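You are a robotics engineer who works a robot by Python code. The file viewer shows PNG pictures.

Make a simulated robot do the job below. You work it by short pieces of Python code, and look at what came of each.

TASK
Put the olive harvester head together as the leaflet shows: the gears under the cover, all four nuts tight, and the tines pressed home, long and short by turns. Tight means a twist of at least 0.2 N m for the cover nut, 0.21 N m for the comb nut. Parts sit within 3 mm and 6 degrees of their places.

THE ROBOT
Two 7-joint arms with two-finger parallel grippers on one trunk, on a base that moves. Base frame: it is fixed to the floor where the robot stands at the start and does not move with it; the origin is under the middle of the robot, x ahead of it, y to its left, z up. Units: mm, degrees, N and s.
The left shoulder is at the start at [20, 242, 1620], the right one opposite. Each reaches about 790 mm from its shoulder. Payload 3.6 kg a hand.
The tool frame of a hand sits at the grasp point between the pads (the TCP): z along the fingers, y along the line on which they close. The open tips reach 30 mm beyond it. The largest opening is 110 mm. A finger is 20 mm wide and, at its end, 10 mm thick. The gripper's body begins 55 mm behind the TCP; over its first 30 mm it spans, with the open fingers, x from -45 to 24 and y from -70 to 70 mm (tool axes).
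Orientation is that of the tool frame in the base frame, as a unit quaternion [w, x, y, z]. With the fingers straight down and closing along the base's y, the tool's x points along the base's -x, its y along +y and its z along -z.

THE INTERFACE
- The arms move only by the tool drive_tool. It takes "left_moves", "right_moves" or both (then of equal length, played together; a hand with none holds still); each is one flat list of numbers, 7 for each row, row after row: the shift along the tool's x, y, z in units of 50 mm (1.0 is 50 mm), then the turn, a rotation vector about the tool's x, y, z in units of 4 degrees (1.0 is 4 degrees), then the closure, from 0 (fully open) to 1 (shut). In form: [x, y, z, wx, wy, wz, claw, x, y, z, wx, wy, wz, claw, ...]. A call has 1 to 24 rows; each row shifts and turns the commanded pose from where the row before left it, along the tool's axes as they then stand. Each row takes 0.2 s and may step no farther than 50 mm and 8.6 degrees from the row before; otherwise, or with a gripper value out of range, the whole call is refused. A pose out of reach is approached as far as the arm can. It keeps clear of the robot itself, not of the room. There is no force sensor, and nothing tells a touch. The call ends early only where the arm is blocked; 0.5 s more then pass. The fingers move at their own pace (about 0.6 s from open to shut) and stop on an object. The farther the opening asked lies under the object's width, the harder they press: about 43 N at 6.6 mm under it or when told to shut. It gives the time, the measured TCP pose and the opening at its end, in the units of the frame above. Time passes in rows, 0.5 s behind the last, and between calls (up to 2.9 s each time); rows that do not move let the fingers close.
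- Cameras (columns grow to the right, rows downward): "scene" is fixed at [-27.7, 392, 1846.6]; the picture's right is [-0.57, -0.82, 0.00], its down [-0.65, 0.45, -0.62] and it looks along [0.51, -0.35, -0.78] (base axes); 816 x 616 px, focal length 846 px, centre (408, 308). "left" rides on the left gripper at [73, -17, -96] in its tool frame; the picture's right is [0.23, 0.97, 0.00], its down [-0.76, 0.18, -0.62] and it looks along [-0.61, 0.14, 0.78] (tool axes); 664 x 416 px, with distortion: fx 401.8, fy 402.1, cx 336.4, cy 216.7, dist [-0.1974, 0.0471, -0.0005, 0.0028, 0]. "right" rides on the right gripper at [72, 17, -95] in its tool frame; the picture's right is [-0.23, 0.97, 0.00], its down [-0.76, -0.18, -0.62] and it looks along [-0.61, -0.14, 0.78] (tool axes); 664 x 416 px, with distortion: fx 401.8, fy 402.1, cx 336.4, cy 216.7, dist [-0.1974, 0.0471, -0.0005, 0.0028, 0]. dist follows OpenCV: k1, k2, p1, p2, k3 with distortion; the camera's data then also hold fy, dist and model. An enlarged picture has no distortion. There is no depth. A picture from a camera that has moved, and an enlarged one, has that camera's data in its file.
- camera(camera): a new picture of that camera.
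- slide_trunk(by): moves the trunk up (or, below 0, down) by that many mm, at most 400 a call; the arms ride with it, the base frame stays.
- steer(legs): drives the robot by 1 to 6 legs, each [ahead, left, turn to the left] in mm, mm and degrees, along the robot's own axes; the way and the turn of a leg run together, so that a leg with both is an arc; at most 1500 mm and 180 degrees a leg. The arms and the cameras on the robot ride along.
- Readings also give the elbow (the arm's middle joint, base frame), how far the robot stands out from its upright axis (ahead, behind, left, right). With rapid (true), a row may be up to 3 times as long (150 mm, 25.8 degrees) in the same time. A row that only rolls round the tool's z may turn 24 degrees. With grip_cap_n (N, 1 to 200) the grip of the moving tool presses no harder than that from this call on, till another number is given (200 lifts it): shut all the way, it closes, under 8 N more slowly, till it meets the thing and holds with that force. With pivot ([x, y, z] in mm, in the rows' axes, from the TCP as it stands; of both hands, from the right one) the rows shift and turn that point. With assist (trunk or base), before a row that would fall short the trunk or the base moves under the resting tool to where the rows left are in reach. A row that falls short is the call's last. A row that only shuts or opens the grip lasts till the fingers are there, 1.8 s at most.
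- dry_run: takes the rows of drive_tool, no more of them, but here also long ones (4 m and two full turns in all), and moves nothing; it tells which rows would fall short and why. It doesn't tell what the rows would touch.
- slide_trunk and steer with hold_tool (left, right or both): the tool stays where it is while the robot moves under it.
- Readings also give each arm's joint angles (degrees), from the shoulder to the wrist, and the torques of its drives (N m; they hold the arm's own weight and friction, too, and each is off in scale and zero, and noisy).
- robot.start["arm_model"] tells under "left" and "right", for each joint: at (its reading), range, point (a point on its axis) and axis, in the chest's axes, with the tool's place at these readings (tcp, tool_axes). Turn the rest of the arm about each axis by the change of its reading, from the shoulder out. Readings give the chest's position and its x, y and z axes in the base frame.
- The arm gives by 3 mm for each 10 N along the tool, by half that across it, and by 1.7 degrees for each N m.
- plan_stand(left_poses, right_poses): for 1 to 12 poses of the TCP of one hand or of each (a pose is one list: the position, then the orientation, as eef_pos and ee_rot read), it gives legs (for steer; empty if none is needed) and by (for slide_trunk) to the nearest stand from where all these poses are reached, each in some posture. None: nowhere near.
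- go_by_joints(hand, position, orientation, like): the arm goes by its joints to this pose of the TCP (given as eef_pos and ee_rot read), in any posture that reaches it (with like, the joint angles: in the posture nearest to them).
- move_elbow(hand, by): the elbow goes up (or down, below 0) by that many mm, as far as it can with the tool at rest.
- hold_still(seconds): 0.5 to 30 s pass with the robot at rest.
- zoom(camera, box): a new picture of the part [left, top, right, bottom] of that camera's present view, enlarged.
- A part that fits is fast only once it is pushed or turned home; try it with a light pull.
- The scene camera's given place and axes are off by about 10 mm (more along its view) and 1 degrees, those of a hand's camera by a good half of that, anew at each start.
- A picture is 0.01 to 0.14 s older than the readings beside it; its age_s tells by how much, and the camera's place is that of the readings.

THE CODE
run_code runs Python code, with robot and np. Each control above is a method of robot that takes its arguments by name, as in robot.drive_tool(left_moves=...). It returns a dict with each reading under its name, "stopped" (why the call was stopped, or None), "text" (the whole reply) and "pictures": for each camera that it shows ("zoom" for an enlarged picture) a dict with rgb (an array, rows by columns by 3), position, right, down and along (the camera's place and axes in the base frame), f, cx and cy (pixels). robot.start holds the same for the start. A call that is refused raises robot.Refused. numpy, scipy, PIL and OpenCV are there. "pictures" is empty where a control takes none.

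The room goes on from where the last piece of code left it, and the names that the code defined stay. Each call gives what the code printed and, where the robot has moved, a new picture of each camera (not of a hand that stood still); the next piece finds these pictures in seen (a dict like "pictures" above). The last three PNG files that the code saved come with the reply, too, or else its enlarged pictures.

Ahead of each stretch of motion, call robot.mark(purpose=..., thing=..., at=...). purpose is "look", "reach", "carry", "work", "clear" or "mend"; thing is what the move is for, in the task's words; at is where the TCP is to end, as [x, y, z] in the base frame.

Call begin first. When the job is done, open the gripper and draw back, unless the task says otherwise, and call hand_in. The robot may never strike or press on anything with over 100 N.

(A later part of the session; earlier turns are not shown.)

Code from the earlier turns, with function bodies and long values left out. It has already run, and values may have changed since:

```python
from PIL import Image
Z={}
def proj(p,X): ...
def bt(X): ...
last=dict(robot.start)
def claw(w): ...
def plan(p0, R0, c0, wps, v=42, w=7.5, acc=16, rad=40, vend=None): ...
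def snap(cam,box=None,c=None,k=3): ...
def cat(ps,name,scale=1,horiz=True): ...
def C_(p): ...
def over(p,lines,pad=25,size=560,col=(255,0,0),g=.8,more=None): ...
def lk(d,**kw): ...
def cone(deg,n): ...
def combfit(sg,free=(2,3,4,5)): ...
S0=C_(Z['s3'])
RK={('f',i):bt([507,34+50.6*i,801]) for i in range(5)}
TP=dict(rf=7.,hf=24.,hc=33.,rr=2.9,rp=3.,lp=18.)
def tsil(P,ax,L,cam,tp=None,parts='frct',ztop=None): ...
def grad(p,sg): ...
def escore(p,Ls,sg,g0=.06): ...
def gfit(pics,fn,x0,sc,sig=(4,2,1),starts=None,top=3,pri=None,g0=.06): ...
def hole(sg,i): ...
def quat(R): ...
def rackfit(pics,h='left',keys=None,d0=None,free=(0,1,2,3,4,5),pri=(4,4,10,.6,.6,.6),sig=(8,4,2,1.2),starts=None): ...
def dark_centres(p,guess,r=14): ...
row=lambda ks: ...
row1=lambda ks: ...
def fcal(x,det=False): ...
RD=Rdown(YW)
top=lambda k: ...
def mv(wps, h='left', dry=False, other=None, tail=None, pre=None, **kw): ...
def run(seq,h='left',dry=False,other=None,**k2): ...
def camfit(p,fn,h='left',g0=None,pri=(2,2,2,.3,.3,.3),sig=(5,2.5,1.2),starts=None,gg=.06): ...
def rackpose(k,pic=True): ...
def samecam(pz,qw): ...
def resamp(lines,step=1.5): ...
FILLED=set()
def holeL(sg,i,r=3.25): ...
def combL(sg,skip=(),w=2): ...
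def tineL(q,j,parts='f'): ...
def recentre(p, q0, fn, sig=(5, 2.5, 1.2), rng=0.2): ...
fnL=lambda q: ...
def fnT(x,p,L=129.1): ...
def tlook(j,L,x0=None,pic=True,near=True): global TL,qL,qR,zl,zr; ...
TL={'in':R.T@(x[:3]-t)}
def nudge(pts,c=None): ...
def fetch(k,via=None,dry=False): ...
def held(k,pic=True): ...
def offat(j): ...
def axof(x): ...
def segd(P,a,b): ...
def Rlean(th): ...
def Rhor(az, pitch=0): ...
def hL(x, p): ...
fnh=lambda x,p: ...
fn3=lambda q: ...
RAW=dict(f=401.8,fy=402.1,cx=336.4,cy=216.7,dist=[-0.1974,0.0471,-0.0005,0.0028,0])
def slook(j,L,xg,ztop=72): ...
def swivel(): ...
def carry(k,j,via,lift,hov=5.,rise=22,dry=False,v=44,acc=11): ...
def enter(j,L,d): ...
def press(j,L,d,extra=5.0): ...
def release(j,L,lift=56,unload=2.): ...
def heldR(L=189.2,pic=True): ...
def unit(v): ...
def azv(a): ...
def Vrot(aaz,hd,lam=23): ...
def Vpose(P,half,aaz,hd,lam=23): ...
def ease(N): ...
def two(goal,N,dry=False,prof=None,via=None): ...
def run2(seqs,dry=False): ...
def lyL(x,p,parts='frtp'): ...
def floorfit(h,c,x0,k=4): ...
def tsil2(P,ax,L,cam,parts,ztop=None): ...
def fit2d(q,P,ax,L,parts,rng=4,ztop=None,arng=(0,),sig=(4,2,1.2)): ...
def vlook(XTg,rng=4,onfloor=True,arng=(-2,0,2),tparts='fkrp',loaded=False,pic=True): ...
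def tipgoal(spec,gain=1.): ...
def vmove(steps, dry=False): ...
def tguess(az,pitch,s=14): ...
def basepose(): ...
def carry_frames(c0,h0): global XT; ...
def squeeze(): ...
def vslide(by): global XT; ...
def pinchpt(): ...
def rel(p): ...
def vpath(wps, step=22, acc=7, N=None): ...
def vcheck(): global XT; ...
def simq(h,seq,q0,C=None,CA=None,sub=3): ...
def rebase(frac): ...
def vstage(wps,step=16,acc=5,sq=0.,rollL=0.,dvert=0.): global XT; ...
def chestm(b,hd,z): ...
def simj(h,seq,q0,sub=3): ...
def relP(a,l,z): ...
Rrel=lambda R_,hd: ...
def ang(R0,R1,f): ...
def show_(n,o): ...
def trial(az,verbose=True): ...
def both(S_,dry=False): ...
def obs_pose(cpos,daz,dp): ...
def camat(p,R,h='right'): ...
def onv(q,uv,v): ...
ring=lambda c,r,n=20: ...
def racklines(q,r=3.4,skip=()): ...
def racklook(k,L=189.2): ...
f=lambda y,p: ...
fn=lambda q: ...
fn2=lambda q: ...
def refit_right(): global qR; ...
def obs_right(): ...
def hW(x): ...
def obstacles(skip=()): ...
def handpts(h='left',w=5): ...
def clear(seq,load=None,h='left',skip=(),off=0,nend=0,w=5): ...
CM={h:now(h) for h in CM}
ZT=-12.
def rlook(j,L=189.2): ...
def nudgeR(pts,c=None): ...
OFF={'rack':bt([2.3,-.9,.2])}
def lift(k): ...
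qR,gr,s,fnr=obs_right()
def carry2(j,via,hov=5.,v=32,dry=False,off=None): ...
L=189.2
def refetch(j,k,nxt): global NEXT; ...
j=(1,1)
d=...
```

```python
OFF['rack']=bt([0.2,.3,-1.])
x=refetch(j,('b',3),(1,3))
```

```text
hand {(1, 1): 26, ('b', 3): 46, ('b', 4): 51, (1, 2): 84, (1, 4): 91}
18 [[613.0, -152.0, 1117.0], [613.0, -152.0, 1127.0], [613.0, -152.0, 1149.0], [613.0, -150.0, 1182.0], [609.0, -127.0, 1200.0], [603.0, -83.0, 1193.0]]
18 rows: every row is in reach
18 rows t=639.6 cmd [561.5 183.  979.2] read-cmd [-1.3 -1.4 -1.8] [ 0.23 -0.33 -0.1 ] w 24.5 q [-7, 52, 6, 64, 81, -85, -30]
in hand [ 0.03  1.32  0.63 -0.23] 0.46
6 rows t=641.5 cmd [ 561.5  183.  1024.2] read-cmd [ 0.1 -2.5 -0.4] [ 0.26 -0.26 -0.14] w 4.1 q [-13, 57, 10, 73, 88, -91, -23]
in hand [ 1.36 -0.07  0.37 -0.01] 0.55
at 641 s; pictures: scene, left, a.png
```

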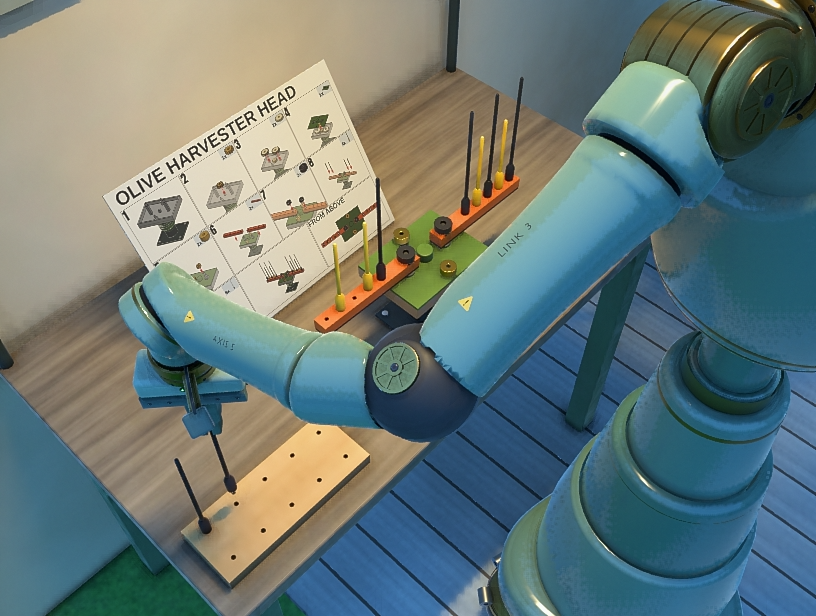

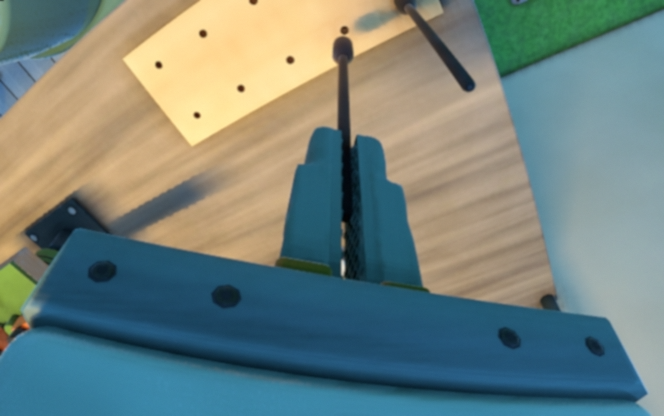

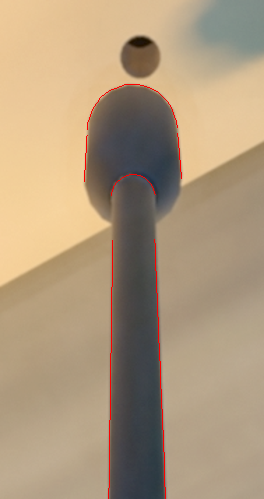

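```python
j=(1,3)
d=carry2(j,[bt([590,158,1085]),bt([676,30,1168])],v=32,off=bt([2.8,-.2,.3]))
```

```text
hand {(1, 1): 32, ('b', 4): 32, (1, 2): 40, (1, 4): 40, 'nuts': 165}
   load {'rack': 31, (1, 4): 41, (1, 2): 45, 'combs': 46, ('b', 4): 49}
19 rows: every row is in reach
19 rows t=645.8 cmd [ 614.6  -99.7 1135.4] read-cmd [ 2.  -2.6 -1.3] [ 0.33 -0.23 -0.08] w 4.1 q [22, 55, -28, 110, 101, -122, 44]
R cam [-0.08  0.09  0.04 -0.01  0.01 -0.02] 0.54 [0.6 0.8] L 0.36 [0.7 0.3] tool [ 616.72 -101.36 1135.3 ] [-29.95  -0.28   0.09] act-cmd [ 2.15 -1.68 -0.11]
tilt [-0.    0.14] 0.43 in tool [  1.03  -0.13 179.04] TIP-HOLE [-1.34 -1.49  3.46] ferrule gap 17.96
at 646 s; pictures: scene, left, a.png
```

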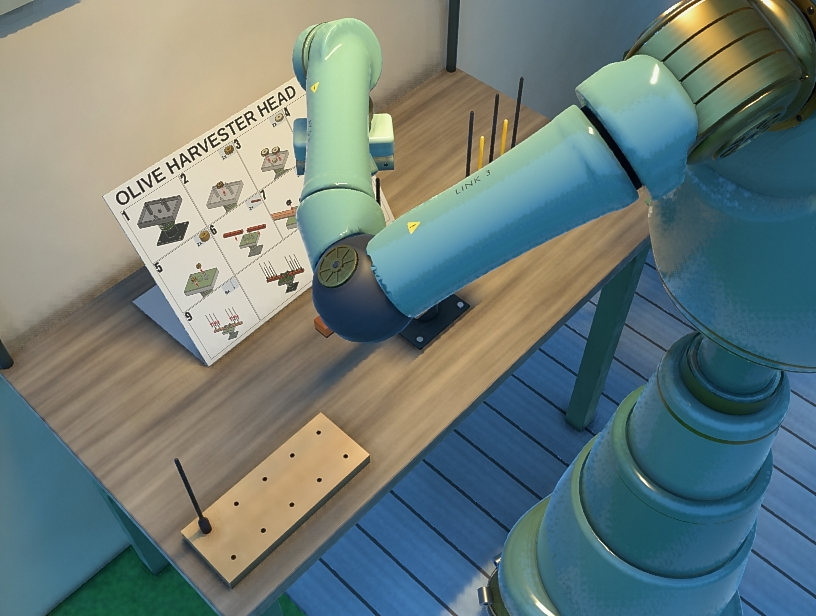

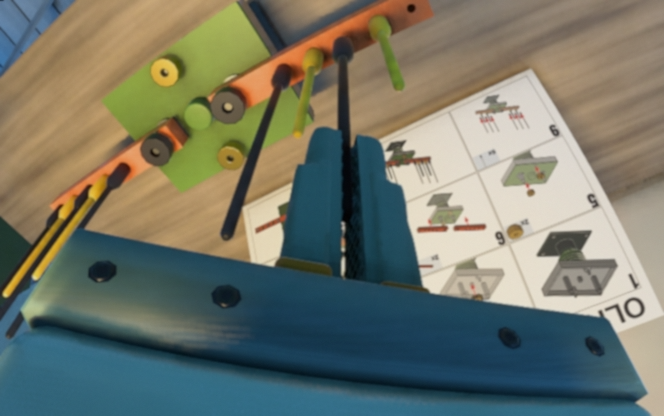

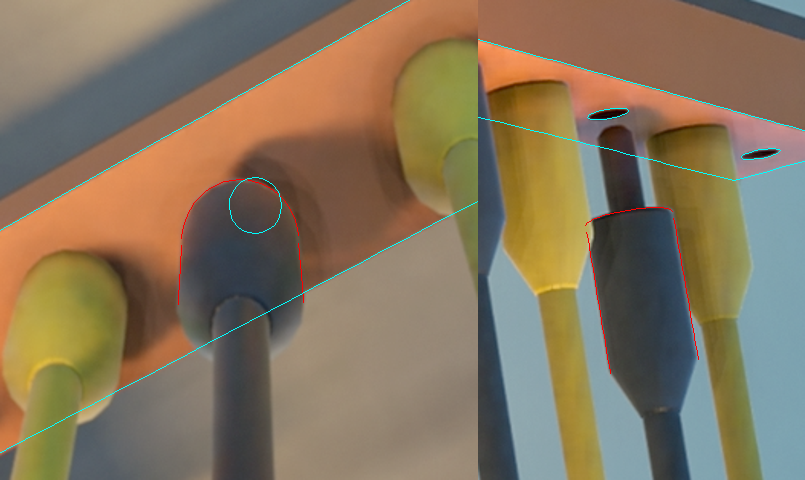

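```python
d=enter(j,L,d)
if d[2]<-3 and np.hypot(*d[:2])<.6:
    tq=last['left_joint torques']; d=press(j,L,d); print(tq,last['left_joint torques'])
```

```text
5 rows t=647.1 cmd [ 615.8  -98.3 1126.4] read-cmd [ 1.4 -2.   0.6] [ 0.25 -0.35 -0.24] w 4.1 q [21, 55, -28, 108, 100, -121, 42]
R cam [-0.43 -0.09  0.07  0.03  0.01 -0.03] 0.55 [0.5 0.8] L 0.35 [0.6 0.4] tool [ 618.33  -99.46 1127.61] [-29.95  -0.35   0.02] act-cmd [ 2.55 -1.12  1.16]
tilt [ 0.52 -0.  ] 0.39 in tool [  1.14  -0.21 179.25] TIP-HOLE [-0.2   0.21 -4.44] ferrule gap 10.06
9 rows t=649.2 cmd [ 615.8  -98.3 1119.6] read-cmd [ 2.9 -1.9 -3. ] [ 0.21 -0.58 -0.19] w 4.1 q [20, 53, -27, 107, 98, -120, 41]
R cam [ 0.3   0.45  0.14 -0.09 -0.01  0.01] 0.54 [0.8 1.2] L 0.35 [ 0.7 -0.2] tool [ 618.99  -98.87 1117.31] [-29.91  -0.54  -0.17] act-cmd [ 3.21 -0.53 -2.27]
tilt [0.72 0.19] 0.43 in tool [  1.19  -0.25 178.7 ] TIP-HOLE [ -0.24   0.19 -14.18] ferrule gap 0.32
[6.26, 5.67, 6.74, 2.2, -0.28, -0.21, -0.18] [8.25, 6.56, 9.12, 2.72, -0.04, -0.3, -0.13]
at 649 s; pictures: scene, left, a.png
```

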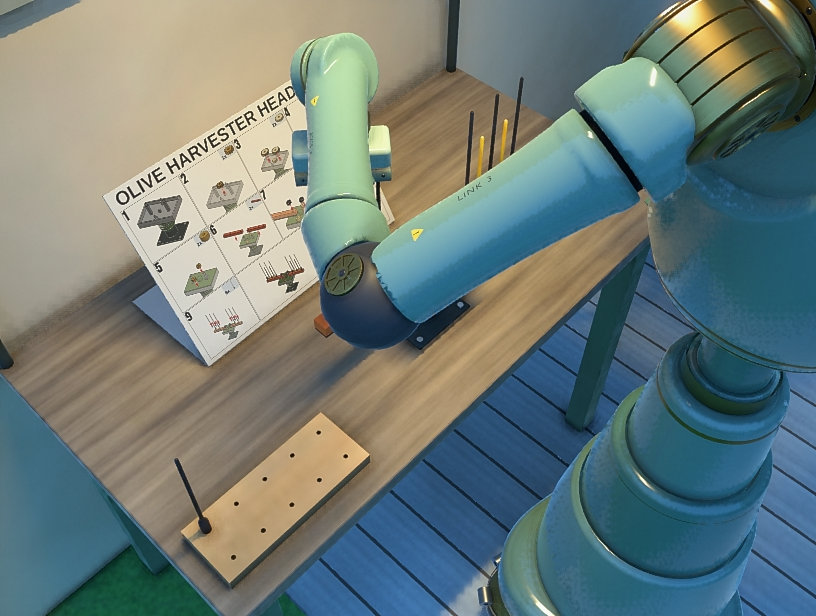

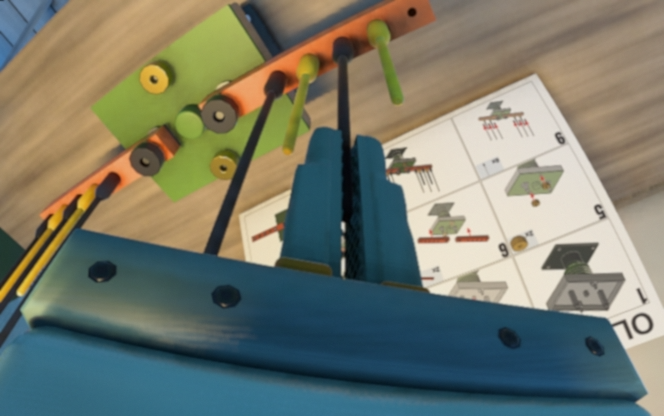

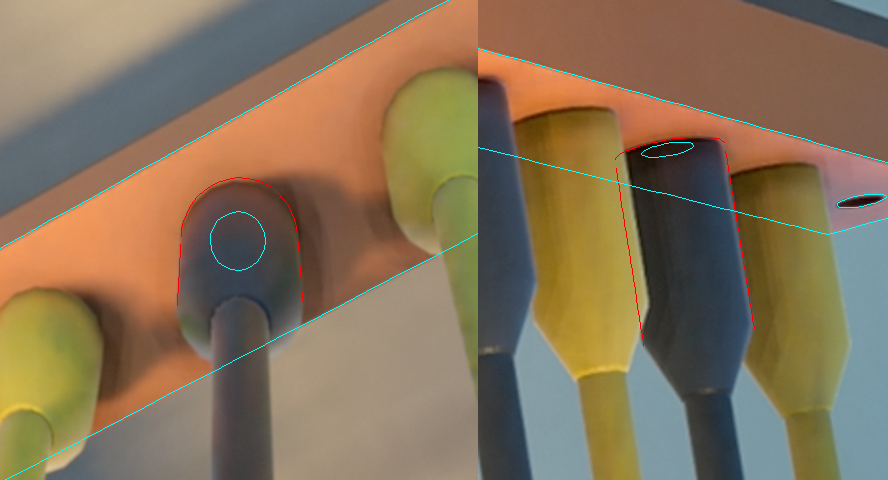

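```python
OFF['rack']=bt([0.,-.6,-1.])
x=refetch(j,('b',4),(1,5))
```

```text
hand {(1, 3): 26, (1, 1): 38, ('b', 4): 46, (1, 4): 84, (1, 2): 84}
18 [[616.0, -98.0, 1118.0], [616.0, -98.0, 1127.0], [616.0, -98.0, 1149.0], [616.0, -97.0, 1182.0], [612.0, -74.0, 1200.0], [605.0, -31.0, 1193.0]]
18 rows: every row is in reach
18 rows t=653.1 cmd [561.7 233.8 979.2] read-cmd [-2.5 -1.2  0.4] [ 0.18 -0.32 -0.16] w 24.2 q [1, 51, 10, 49, 79, -86, -44]
in hand [-0.31  1.66  0.28 -0.24] 0.45
6 rows t=654.9 cmd [ 561.7  233.8 1024.2] read-cmd [-0.4 -0.9 -1.1] [ 0.21 -0.34 -0.07] w 4.3 q [-6, 55, 14, 59, 85, -94, -35]
in hand [-0.32 -0.03  0.35  0.01] 0.53
at 655 s; pictures: scene, left, a.png
```

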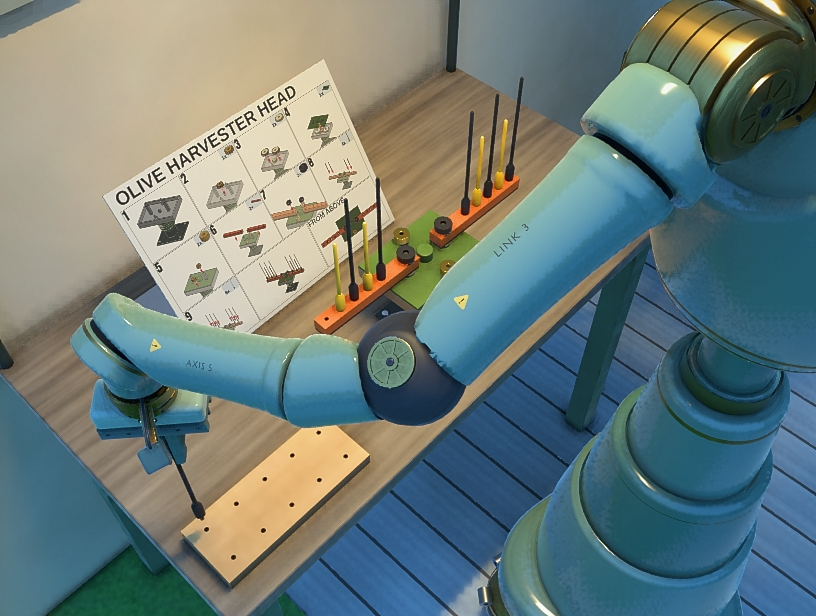

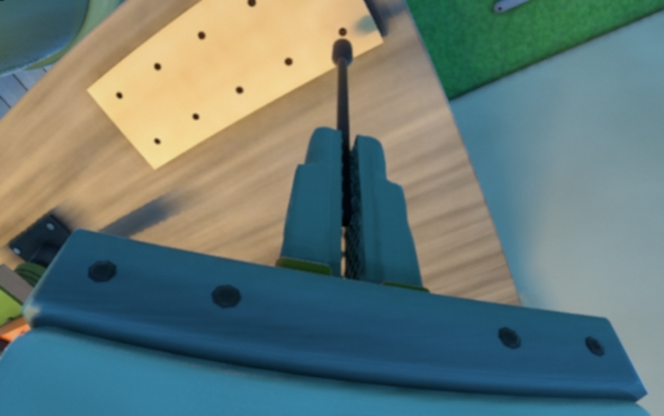

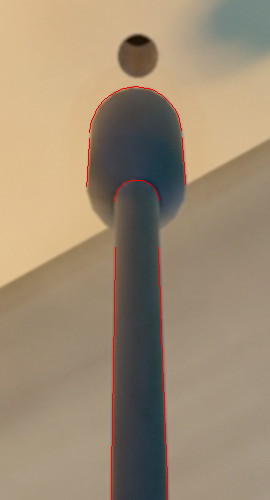

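```python
j=(1,5); p0,R0=CM['left']; HG=hole(*j); off=bt([2.2,-1.,0]); ph=HG+[0,0,14.5+5.5]-RD@TL['in']-off
seq=plan(p0,R0,1,[(ph+bt([-8,62,38]),RD,1),(ph+[0,0,34],RD,1),(ph,RD,1)],v=31,acc=9,vend=8,rad=32); clear([(p0,R0,1)]+seq,np.linspace([0,0,30],TL['in']+[0,0,14.5],20),off=off,nend=4)
if run(seq,dry=True):
    robot.mark(purpose='carry',thing='long tine',at=[*map(float,HG+[0,0,L+ZT])])
    run(seq)
    if last['left_grip_width']>2.5: d=tlook(j,L)
```

```text
hand {(1, 3): 33, (1, 4): 40, (1, 2): 71, (1, 1): 79, 'combs': 169}
   load {'rack': 30, 'combs': 46, (1, 4): 61, (1, 3): 87, (1, 2): 113}
16 rows: every row is in reach
16 rows t=658.4 cmd [ 614.9  -45.9 1136.3] read-cmd [ 2.  -0.3 -1.7] [ 0.18 -0.36 -0.15] w 4.3 q [13, 59, -17, 107, 101, -120, 34]
R cam [-0.33  0.03  0.11  0.01  0.01 -0.07] 0.56 [-0.6  0.5] L 0.28 [0.3 0.4] tool [ 617.28  -46.3  1134.59] [-29.92  -0.4   -0.03] act-cmd [ 2.37 -0.41 -1.75]
tilt [0.04 0.31] 0.46 in tool [ -0.72  -0.01 177.74] TIP-HOLE [-0.78  0.16  3.92] ferrule gap 18.42
at 658 s; pictures: scene, left, a.png
```

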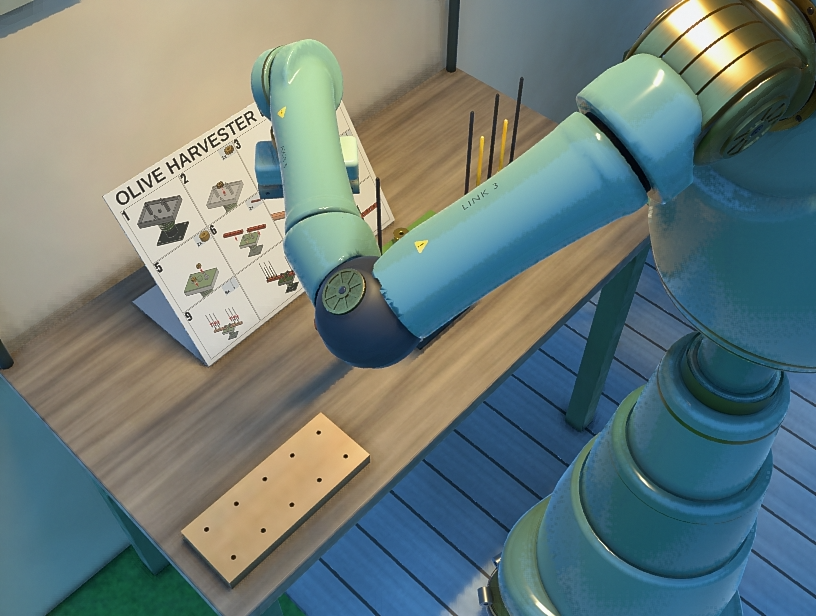

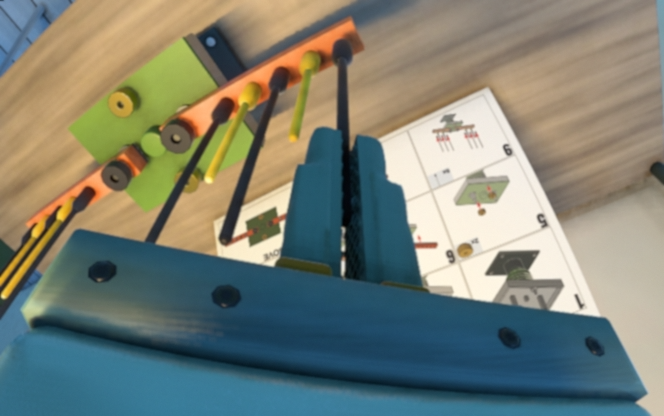

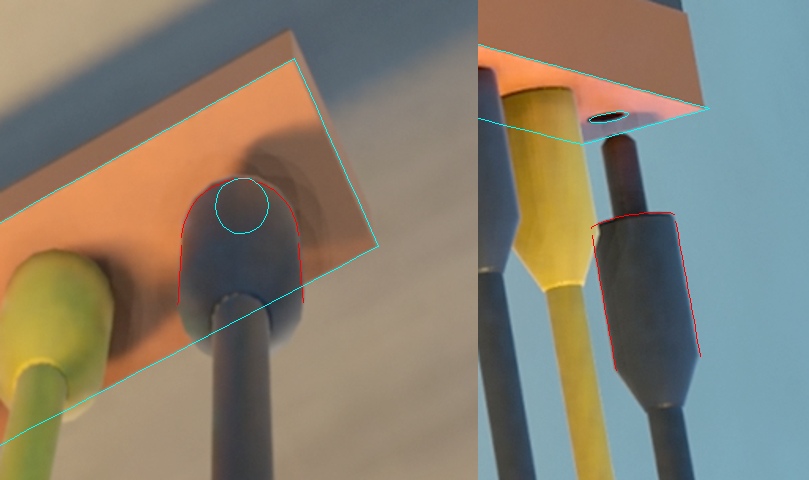

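```python
d=enter(j,L,d)
if d[2]<-3 and np.hypot(*d[:2])<.6:
    tq=last['left_joint torques']; d=press(j,L,d); print(tq,last['left_joint torques'])
```

```text
5 rows t=659.7 cmd [ 615.6  -46.  1126.9] read-cmd [ 2.8 -1.  -1. ] [ 0.12 -0.29 -0.18] w 4.3 q [13, 58, -17, 106, 100, -119, 33]
R cam [-0.58 -0.16  0.01  0.03  0.   -0.04] 0.56 [-0.7  0.9] L 0.27 [0.5 0.6] tool [ 618.5   -46.76 1125.9 ] [-29.92  -0.36  -0.02] act-cmd [ 2.89 -0.72 -1.02]
tilt [ 0.56 -0.05] 0.4 in tool [ -0.35  -0.1  177.53] TIP-HOLE [ 0.11 -0.   -4.56] ferrule gap 9.94
9 rows t=661.8 cmd [ 615.6  -46.  1120.2] read-cmd [ 2.7 -0.9 -3.3] [ 0.2  -0.43 -0.11] w 4.3 q [12, 57, -17, 105, 98, -118, 32]
R cam [ 0.08  0.36  0.14 -0.05 -0.03 -0.01] 0.55 [-0.3  1.9] L 0.26 [0.9 0.1] tool [ 618.26  -46.21 1118.33] [-29.75  -0.5   -0.01] act-cmd [ 2.65 -0.17 -1.85]
tilt [0.64 0.04] 0.42 in tool [ -1.29   0.03 179.99] TIP-HOLE [  0.18   0.05 -14.6 ] ferrule gap -0.1
[5.98, 7.36, 6.67, 1.92, -0.19, -0.17, -0.09] [8.32, 9.13, 8.85, 2.78, 0.03, -0.28, -0.07]
at 662 s; pictures: scene, left, a.png
```

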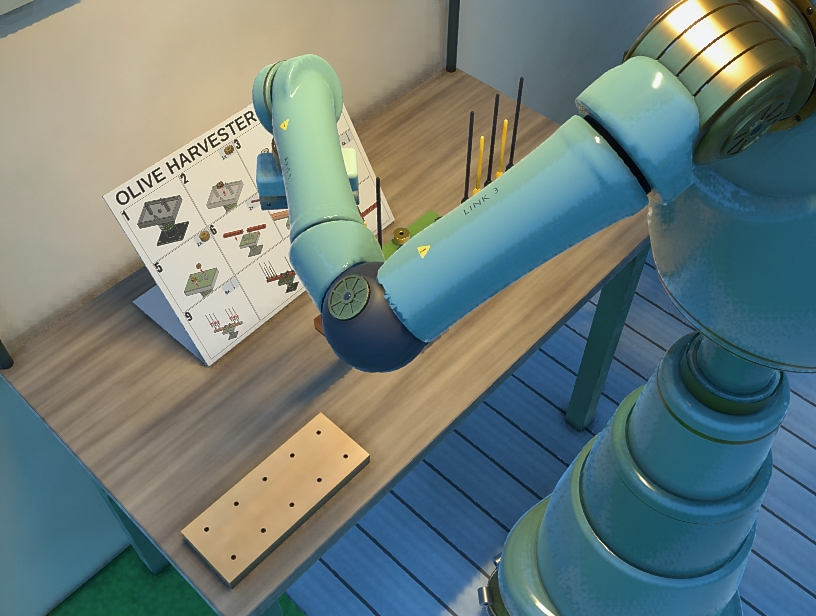

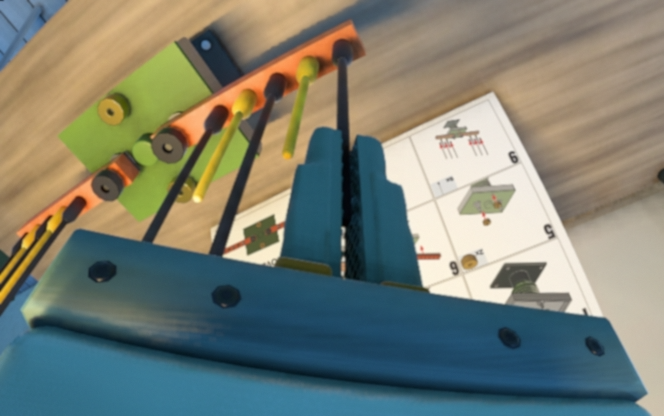

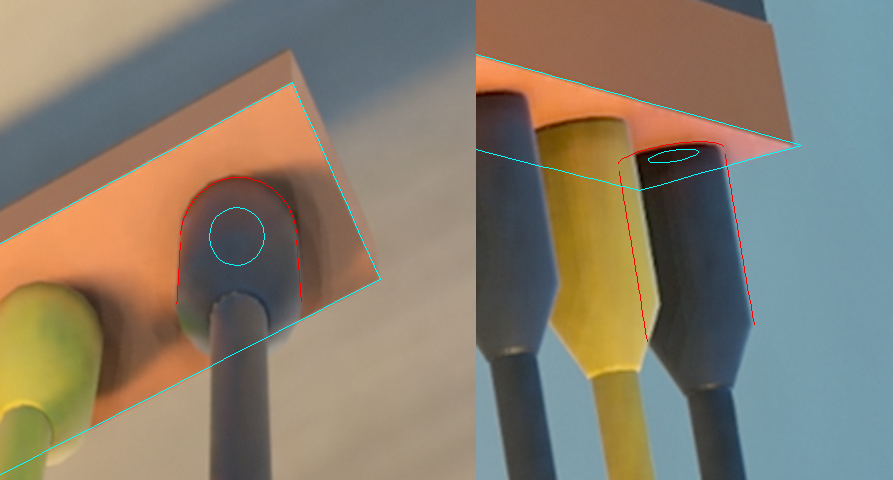

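```python
FILLED.add(j); TL.pop('in',None); p0,R0=CM['left']; c=claw(24); b=p0-[0,0,2.]; pe=bt([470,170,1130.])
seq=[(b,R0,c)]+plan(b,R0,c,[(b+[0,0,88],RD,c),(bt([560,40,1190.]),RD,claw(50)),(pe,RD,0)],v=42,acc=13,vend=10,rad=38); clear(seq[3:],w=24)
if run(seq,dry=True):
    robot.mark(purpose='clear',thing='long tine',at=[*map(float,pe)]); run(seq)
y,s=refit_right(); print(y.round(2),s)
Z['e1']=snap('right',box=[185,110,465,330]); Z['e2']=snap('scene',box=[290,60,560,350])
Image.fromarray(Z['e1']['rgb'][::-1,::-1]).save('a.png'); Image.fromarray(Z['e2']['rgb']).save('b.png')
Z['e3']=snap('scene',box=[100,50,400,370]); Image.fromarray(Z['e3']['rgb']).save('c.png')
print(last['left_grip_width'],last['right_grip_width'])
```

```text
hand {(1, 5): 22, (1, 3): 35, (1, 4): 80, (1, 1): 82, (1, 2): 96}
14 rows: every row is in reach
14 rows t=665.0 cmd [ 470.  170. 1130.] read-cmd [ 0.5 -1.   0.9] [ 0.25 -0.59 -0.03] w 107.6 q [-36, 44, 48, 105, 100, -126, -5]
[-0.12 -0.16  0.17 -0.01  0.01  0.03] 0.5580422696535436
107.6 108.6
at 665 s; pictures: scene, left, a.png, b.png, c.png
```

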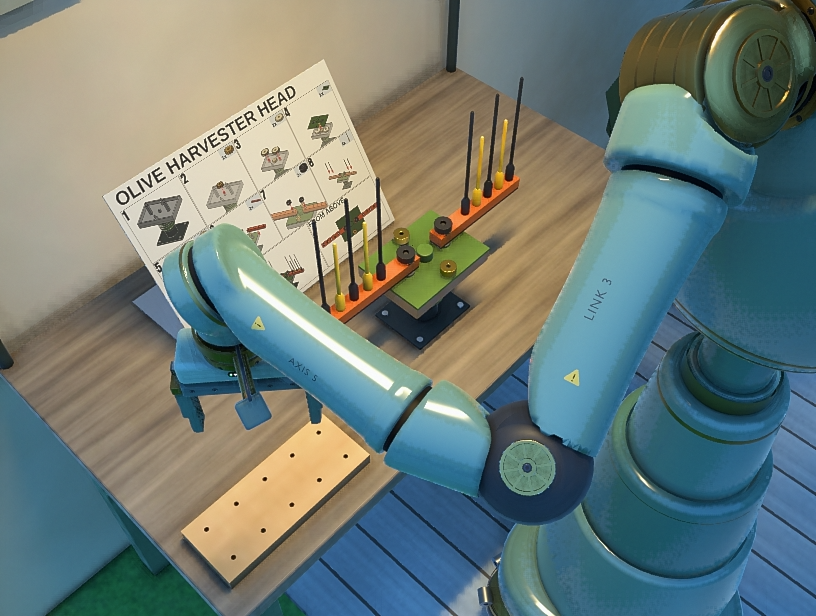

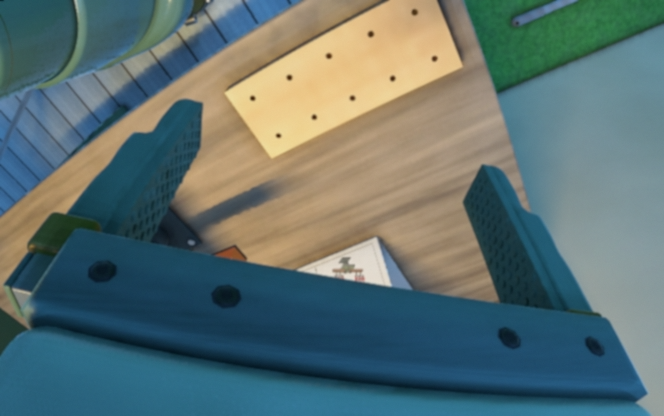

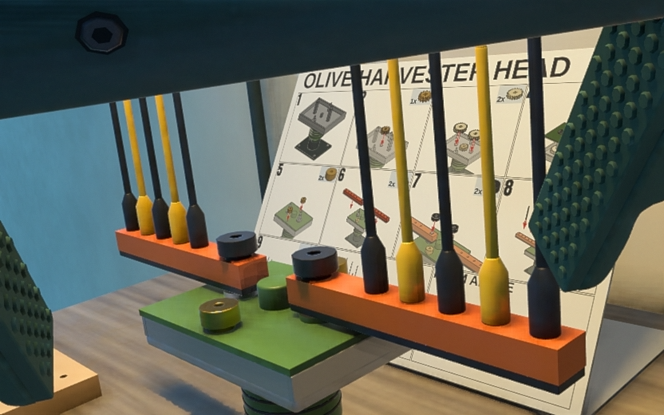

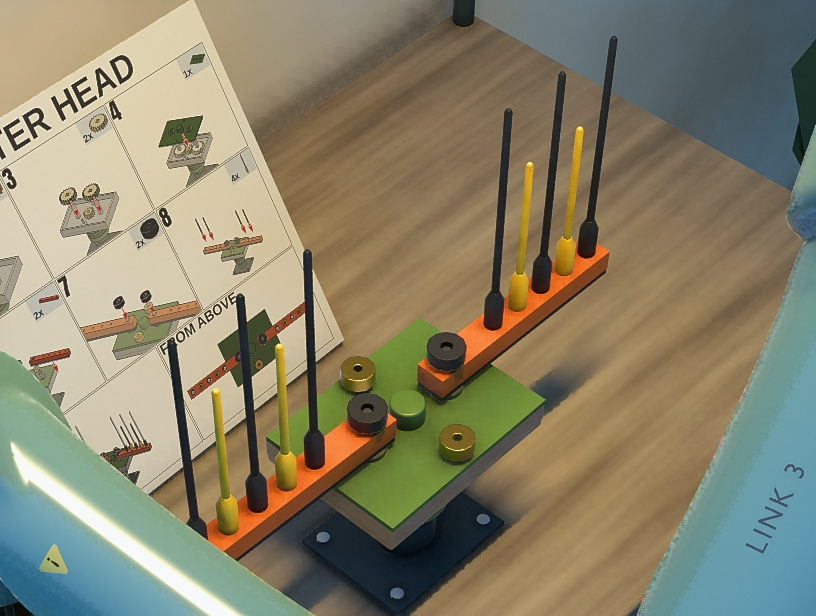

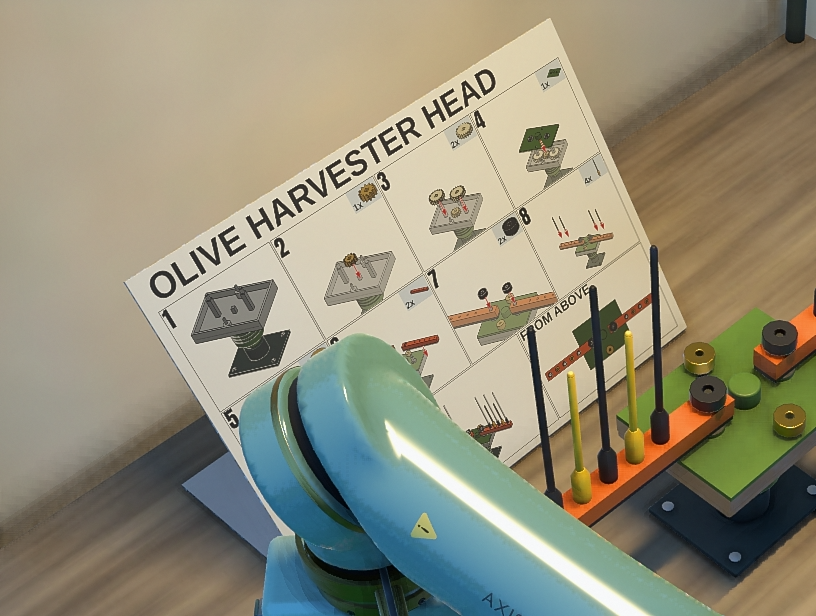

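```python
ims=[]
for sg in(1,-1):
    zr=samecam(snap('right',c=proj(dict(qR,**RAW),hole(sg,3)+[0,0,25]),k=6 if sg>0 else 4.5),qR); zs=C_(snap('scene',c=proj(S0,hole(sg,3)+[0,0,90]),k=4))
    zr,yr,_=recentre(zr,zr,lambda q:combL(sg),sig=(2,1.2),rng=.04); zs,ys,_=recentre(zs,zs,lambda q:combL(sg),sig=(2,1.2),rng=.03); Ls={0:[],1:[]}
    for i in range(1,6):
        Lx=189.2 if i%2 else 129.1; H_=hole(sg,i); fT=lambda x,p:tsil(H_+[0,0,x[0]],[np.radians(x[1]),np.radians(x[2]),1],Lx,p['position'],dict(TP,hf=22),parts='frtc' if p['cam']=='scene' else 'fr',ztop=Lx if p['cam']=='scene' else 70)
        x,s=gfit([zs,zr],fT,[0,0,0],[1,.3,.3],sig=(2,1.2),starts=[np.array([z,0,0.]) for z in(-1,0,1,2,3,5)]); print('LR'[sg<0],i,'gap %.2f tilt %.2f score %.2f'%(x[0],np.hypot(x[1],x[2]),s))
        Ls[0]+=fT(x,zs); Ls[1]+=fT(x,zr)
    print(' comb shift px',yr.round(1),ys.round(1)); ims+=[over(zs,Ls[0],size=520,more=combL(sg),pad=20,g=.85),over(zr,Ls[1],size=520,more=combL(sg),pad=20,g=.85)]
cat(ims[:2],'a.png'); cat(ims[2:],'b.png')
zk=C_(snap('scene',box=[170,400,390,600])); _,yk,sk=recentre(zk,zk,lambda q:[ring(RK[k],3.35) for k in RK],rng=.3); print('rack shift mm',(yk/zk['f']*1250).round(1),round(sk,2))
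Image.fromarray(snap('right',box=[300,135,410,215])['rgb'][::-1,::-1]).save('c.png')
```

```text
L 1 gap 0.64 tilt 0.13 score 0.68
L 2 gap 0.22 tilt 0.43 score 0.58
L 3 gap 0.39 tilt 0.31 score 0.64
L 4 gap 0.14 tilt 0.57 score 0.57
L 5 gap 0.30 tilt 0.66 score 0.57
 comb shift px [-1.2  0.4] [-1.8  1.1]
R 1 gap -0.12 tilt 0.48 score 0.63
R 2 gap -0.14 tilt 0.62 score 0.58
R 3 gap -0.32 tilt 0.41 score 0.69
R 4 gap -0.03 tilt 0.48 score 0.60
R 5 gap 0.01 tilt 0.33 score 0.60
 comb shift px [1.9 0.3] [ 0.7 -1.7]
rack shift mm [-0.1  0.1] 0.83
at 665 s; pictures: a.png, b.png, c.png
```

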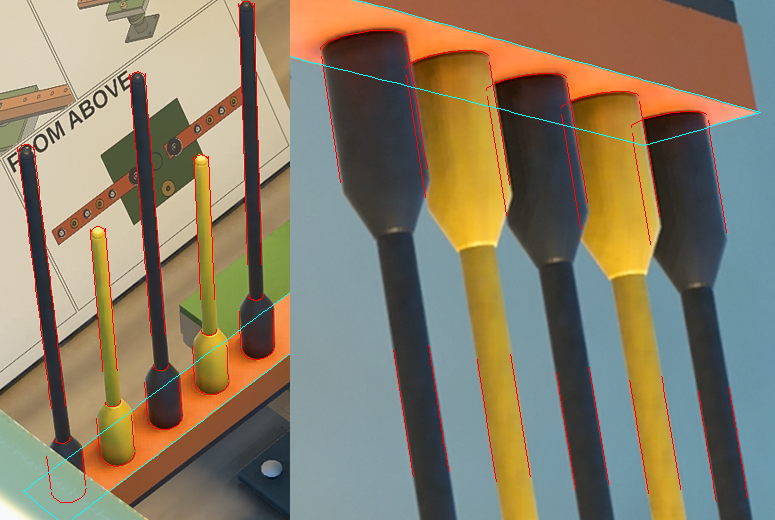

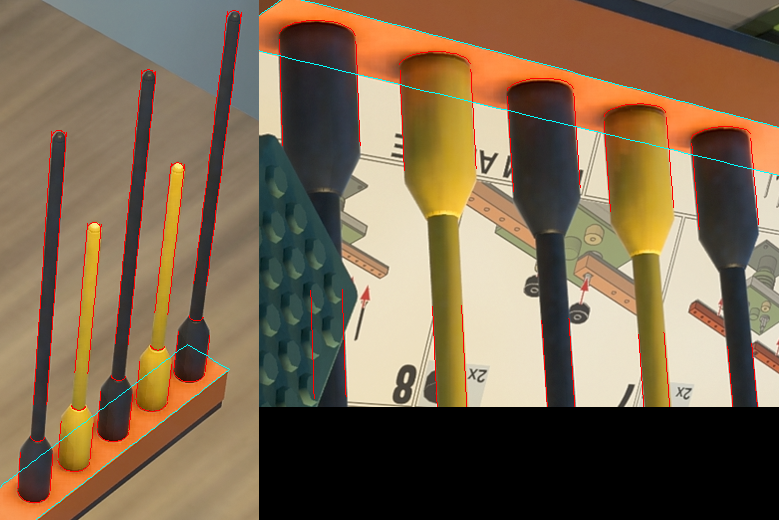

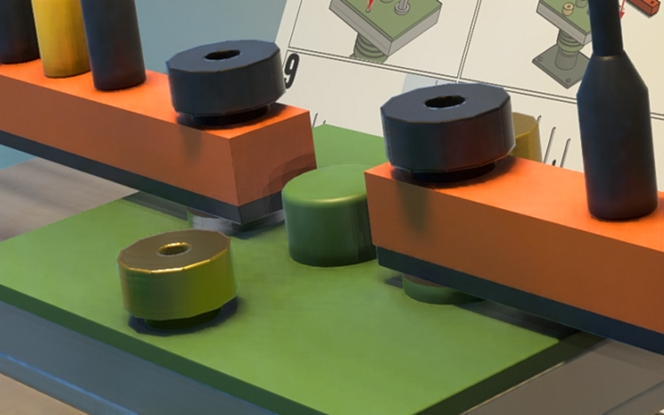

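Request:
hand_in()

```text
Handed in.
```

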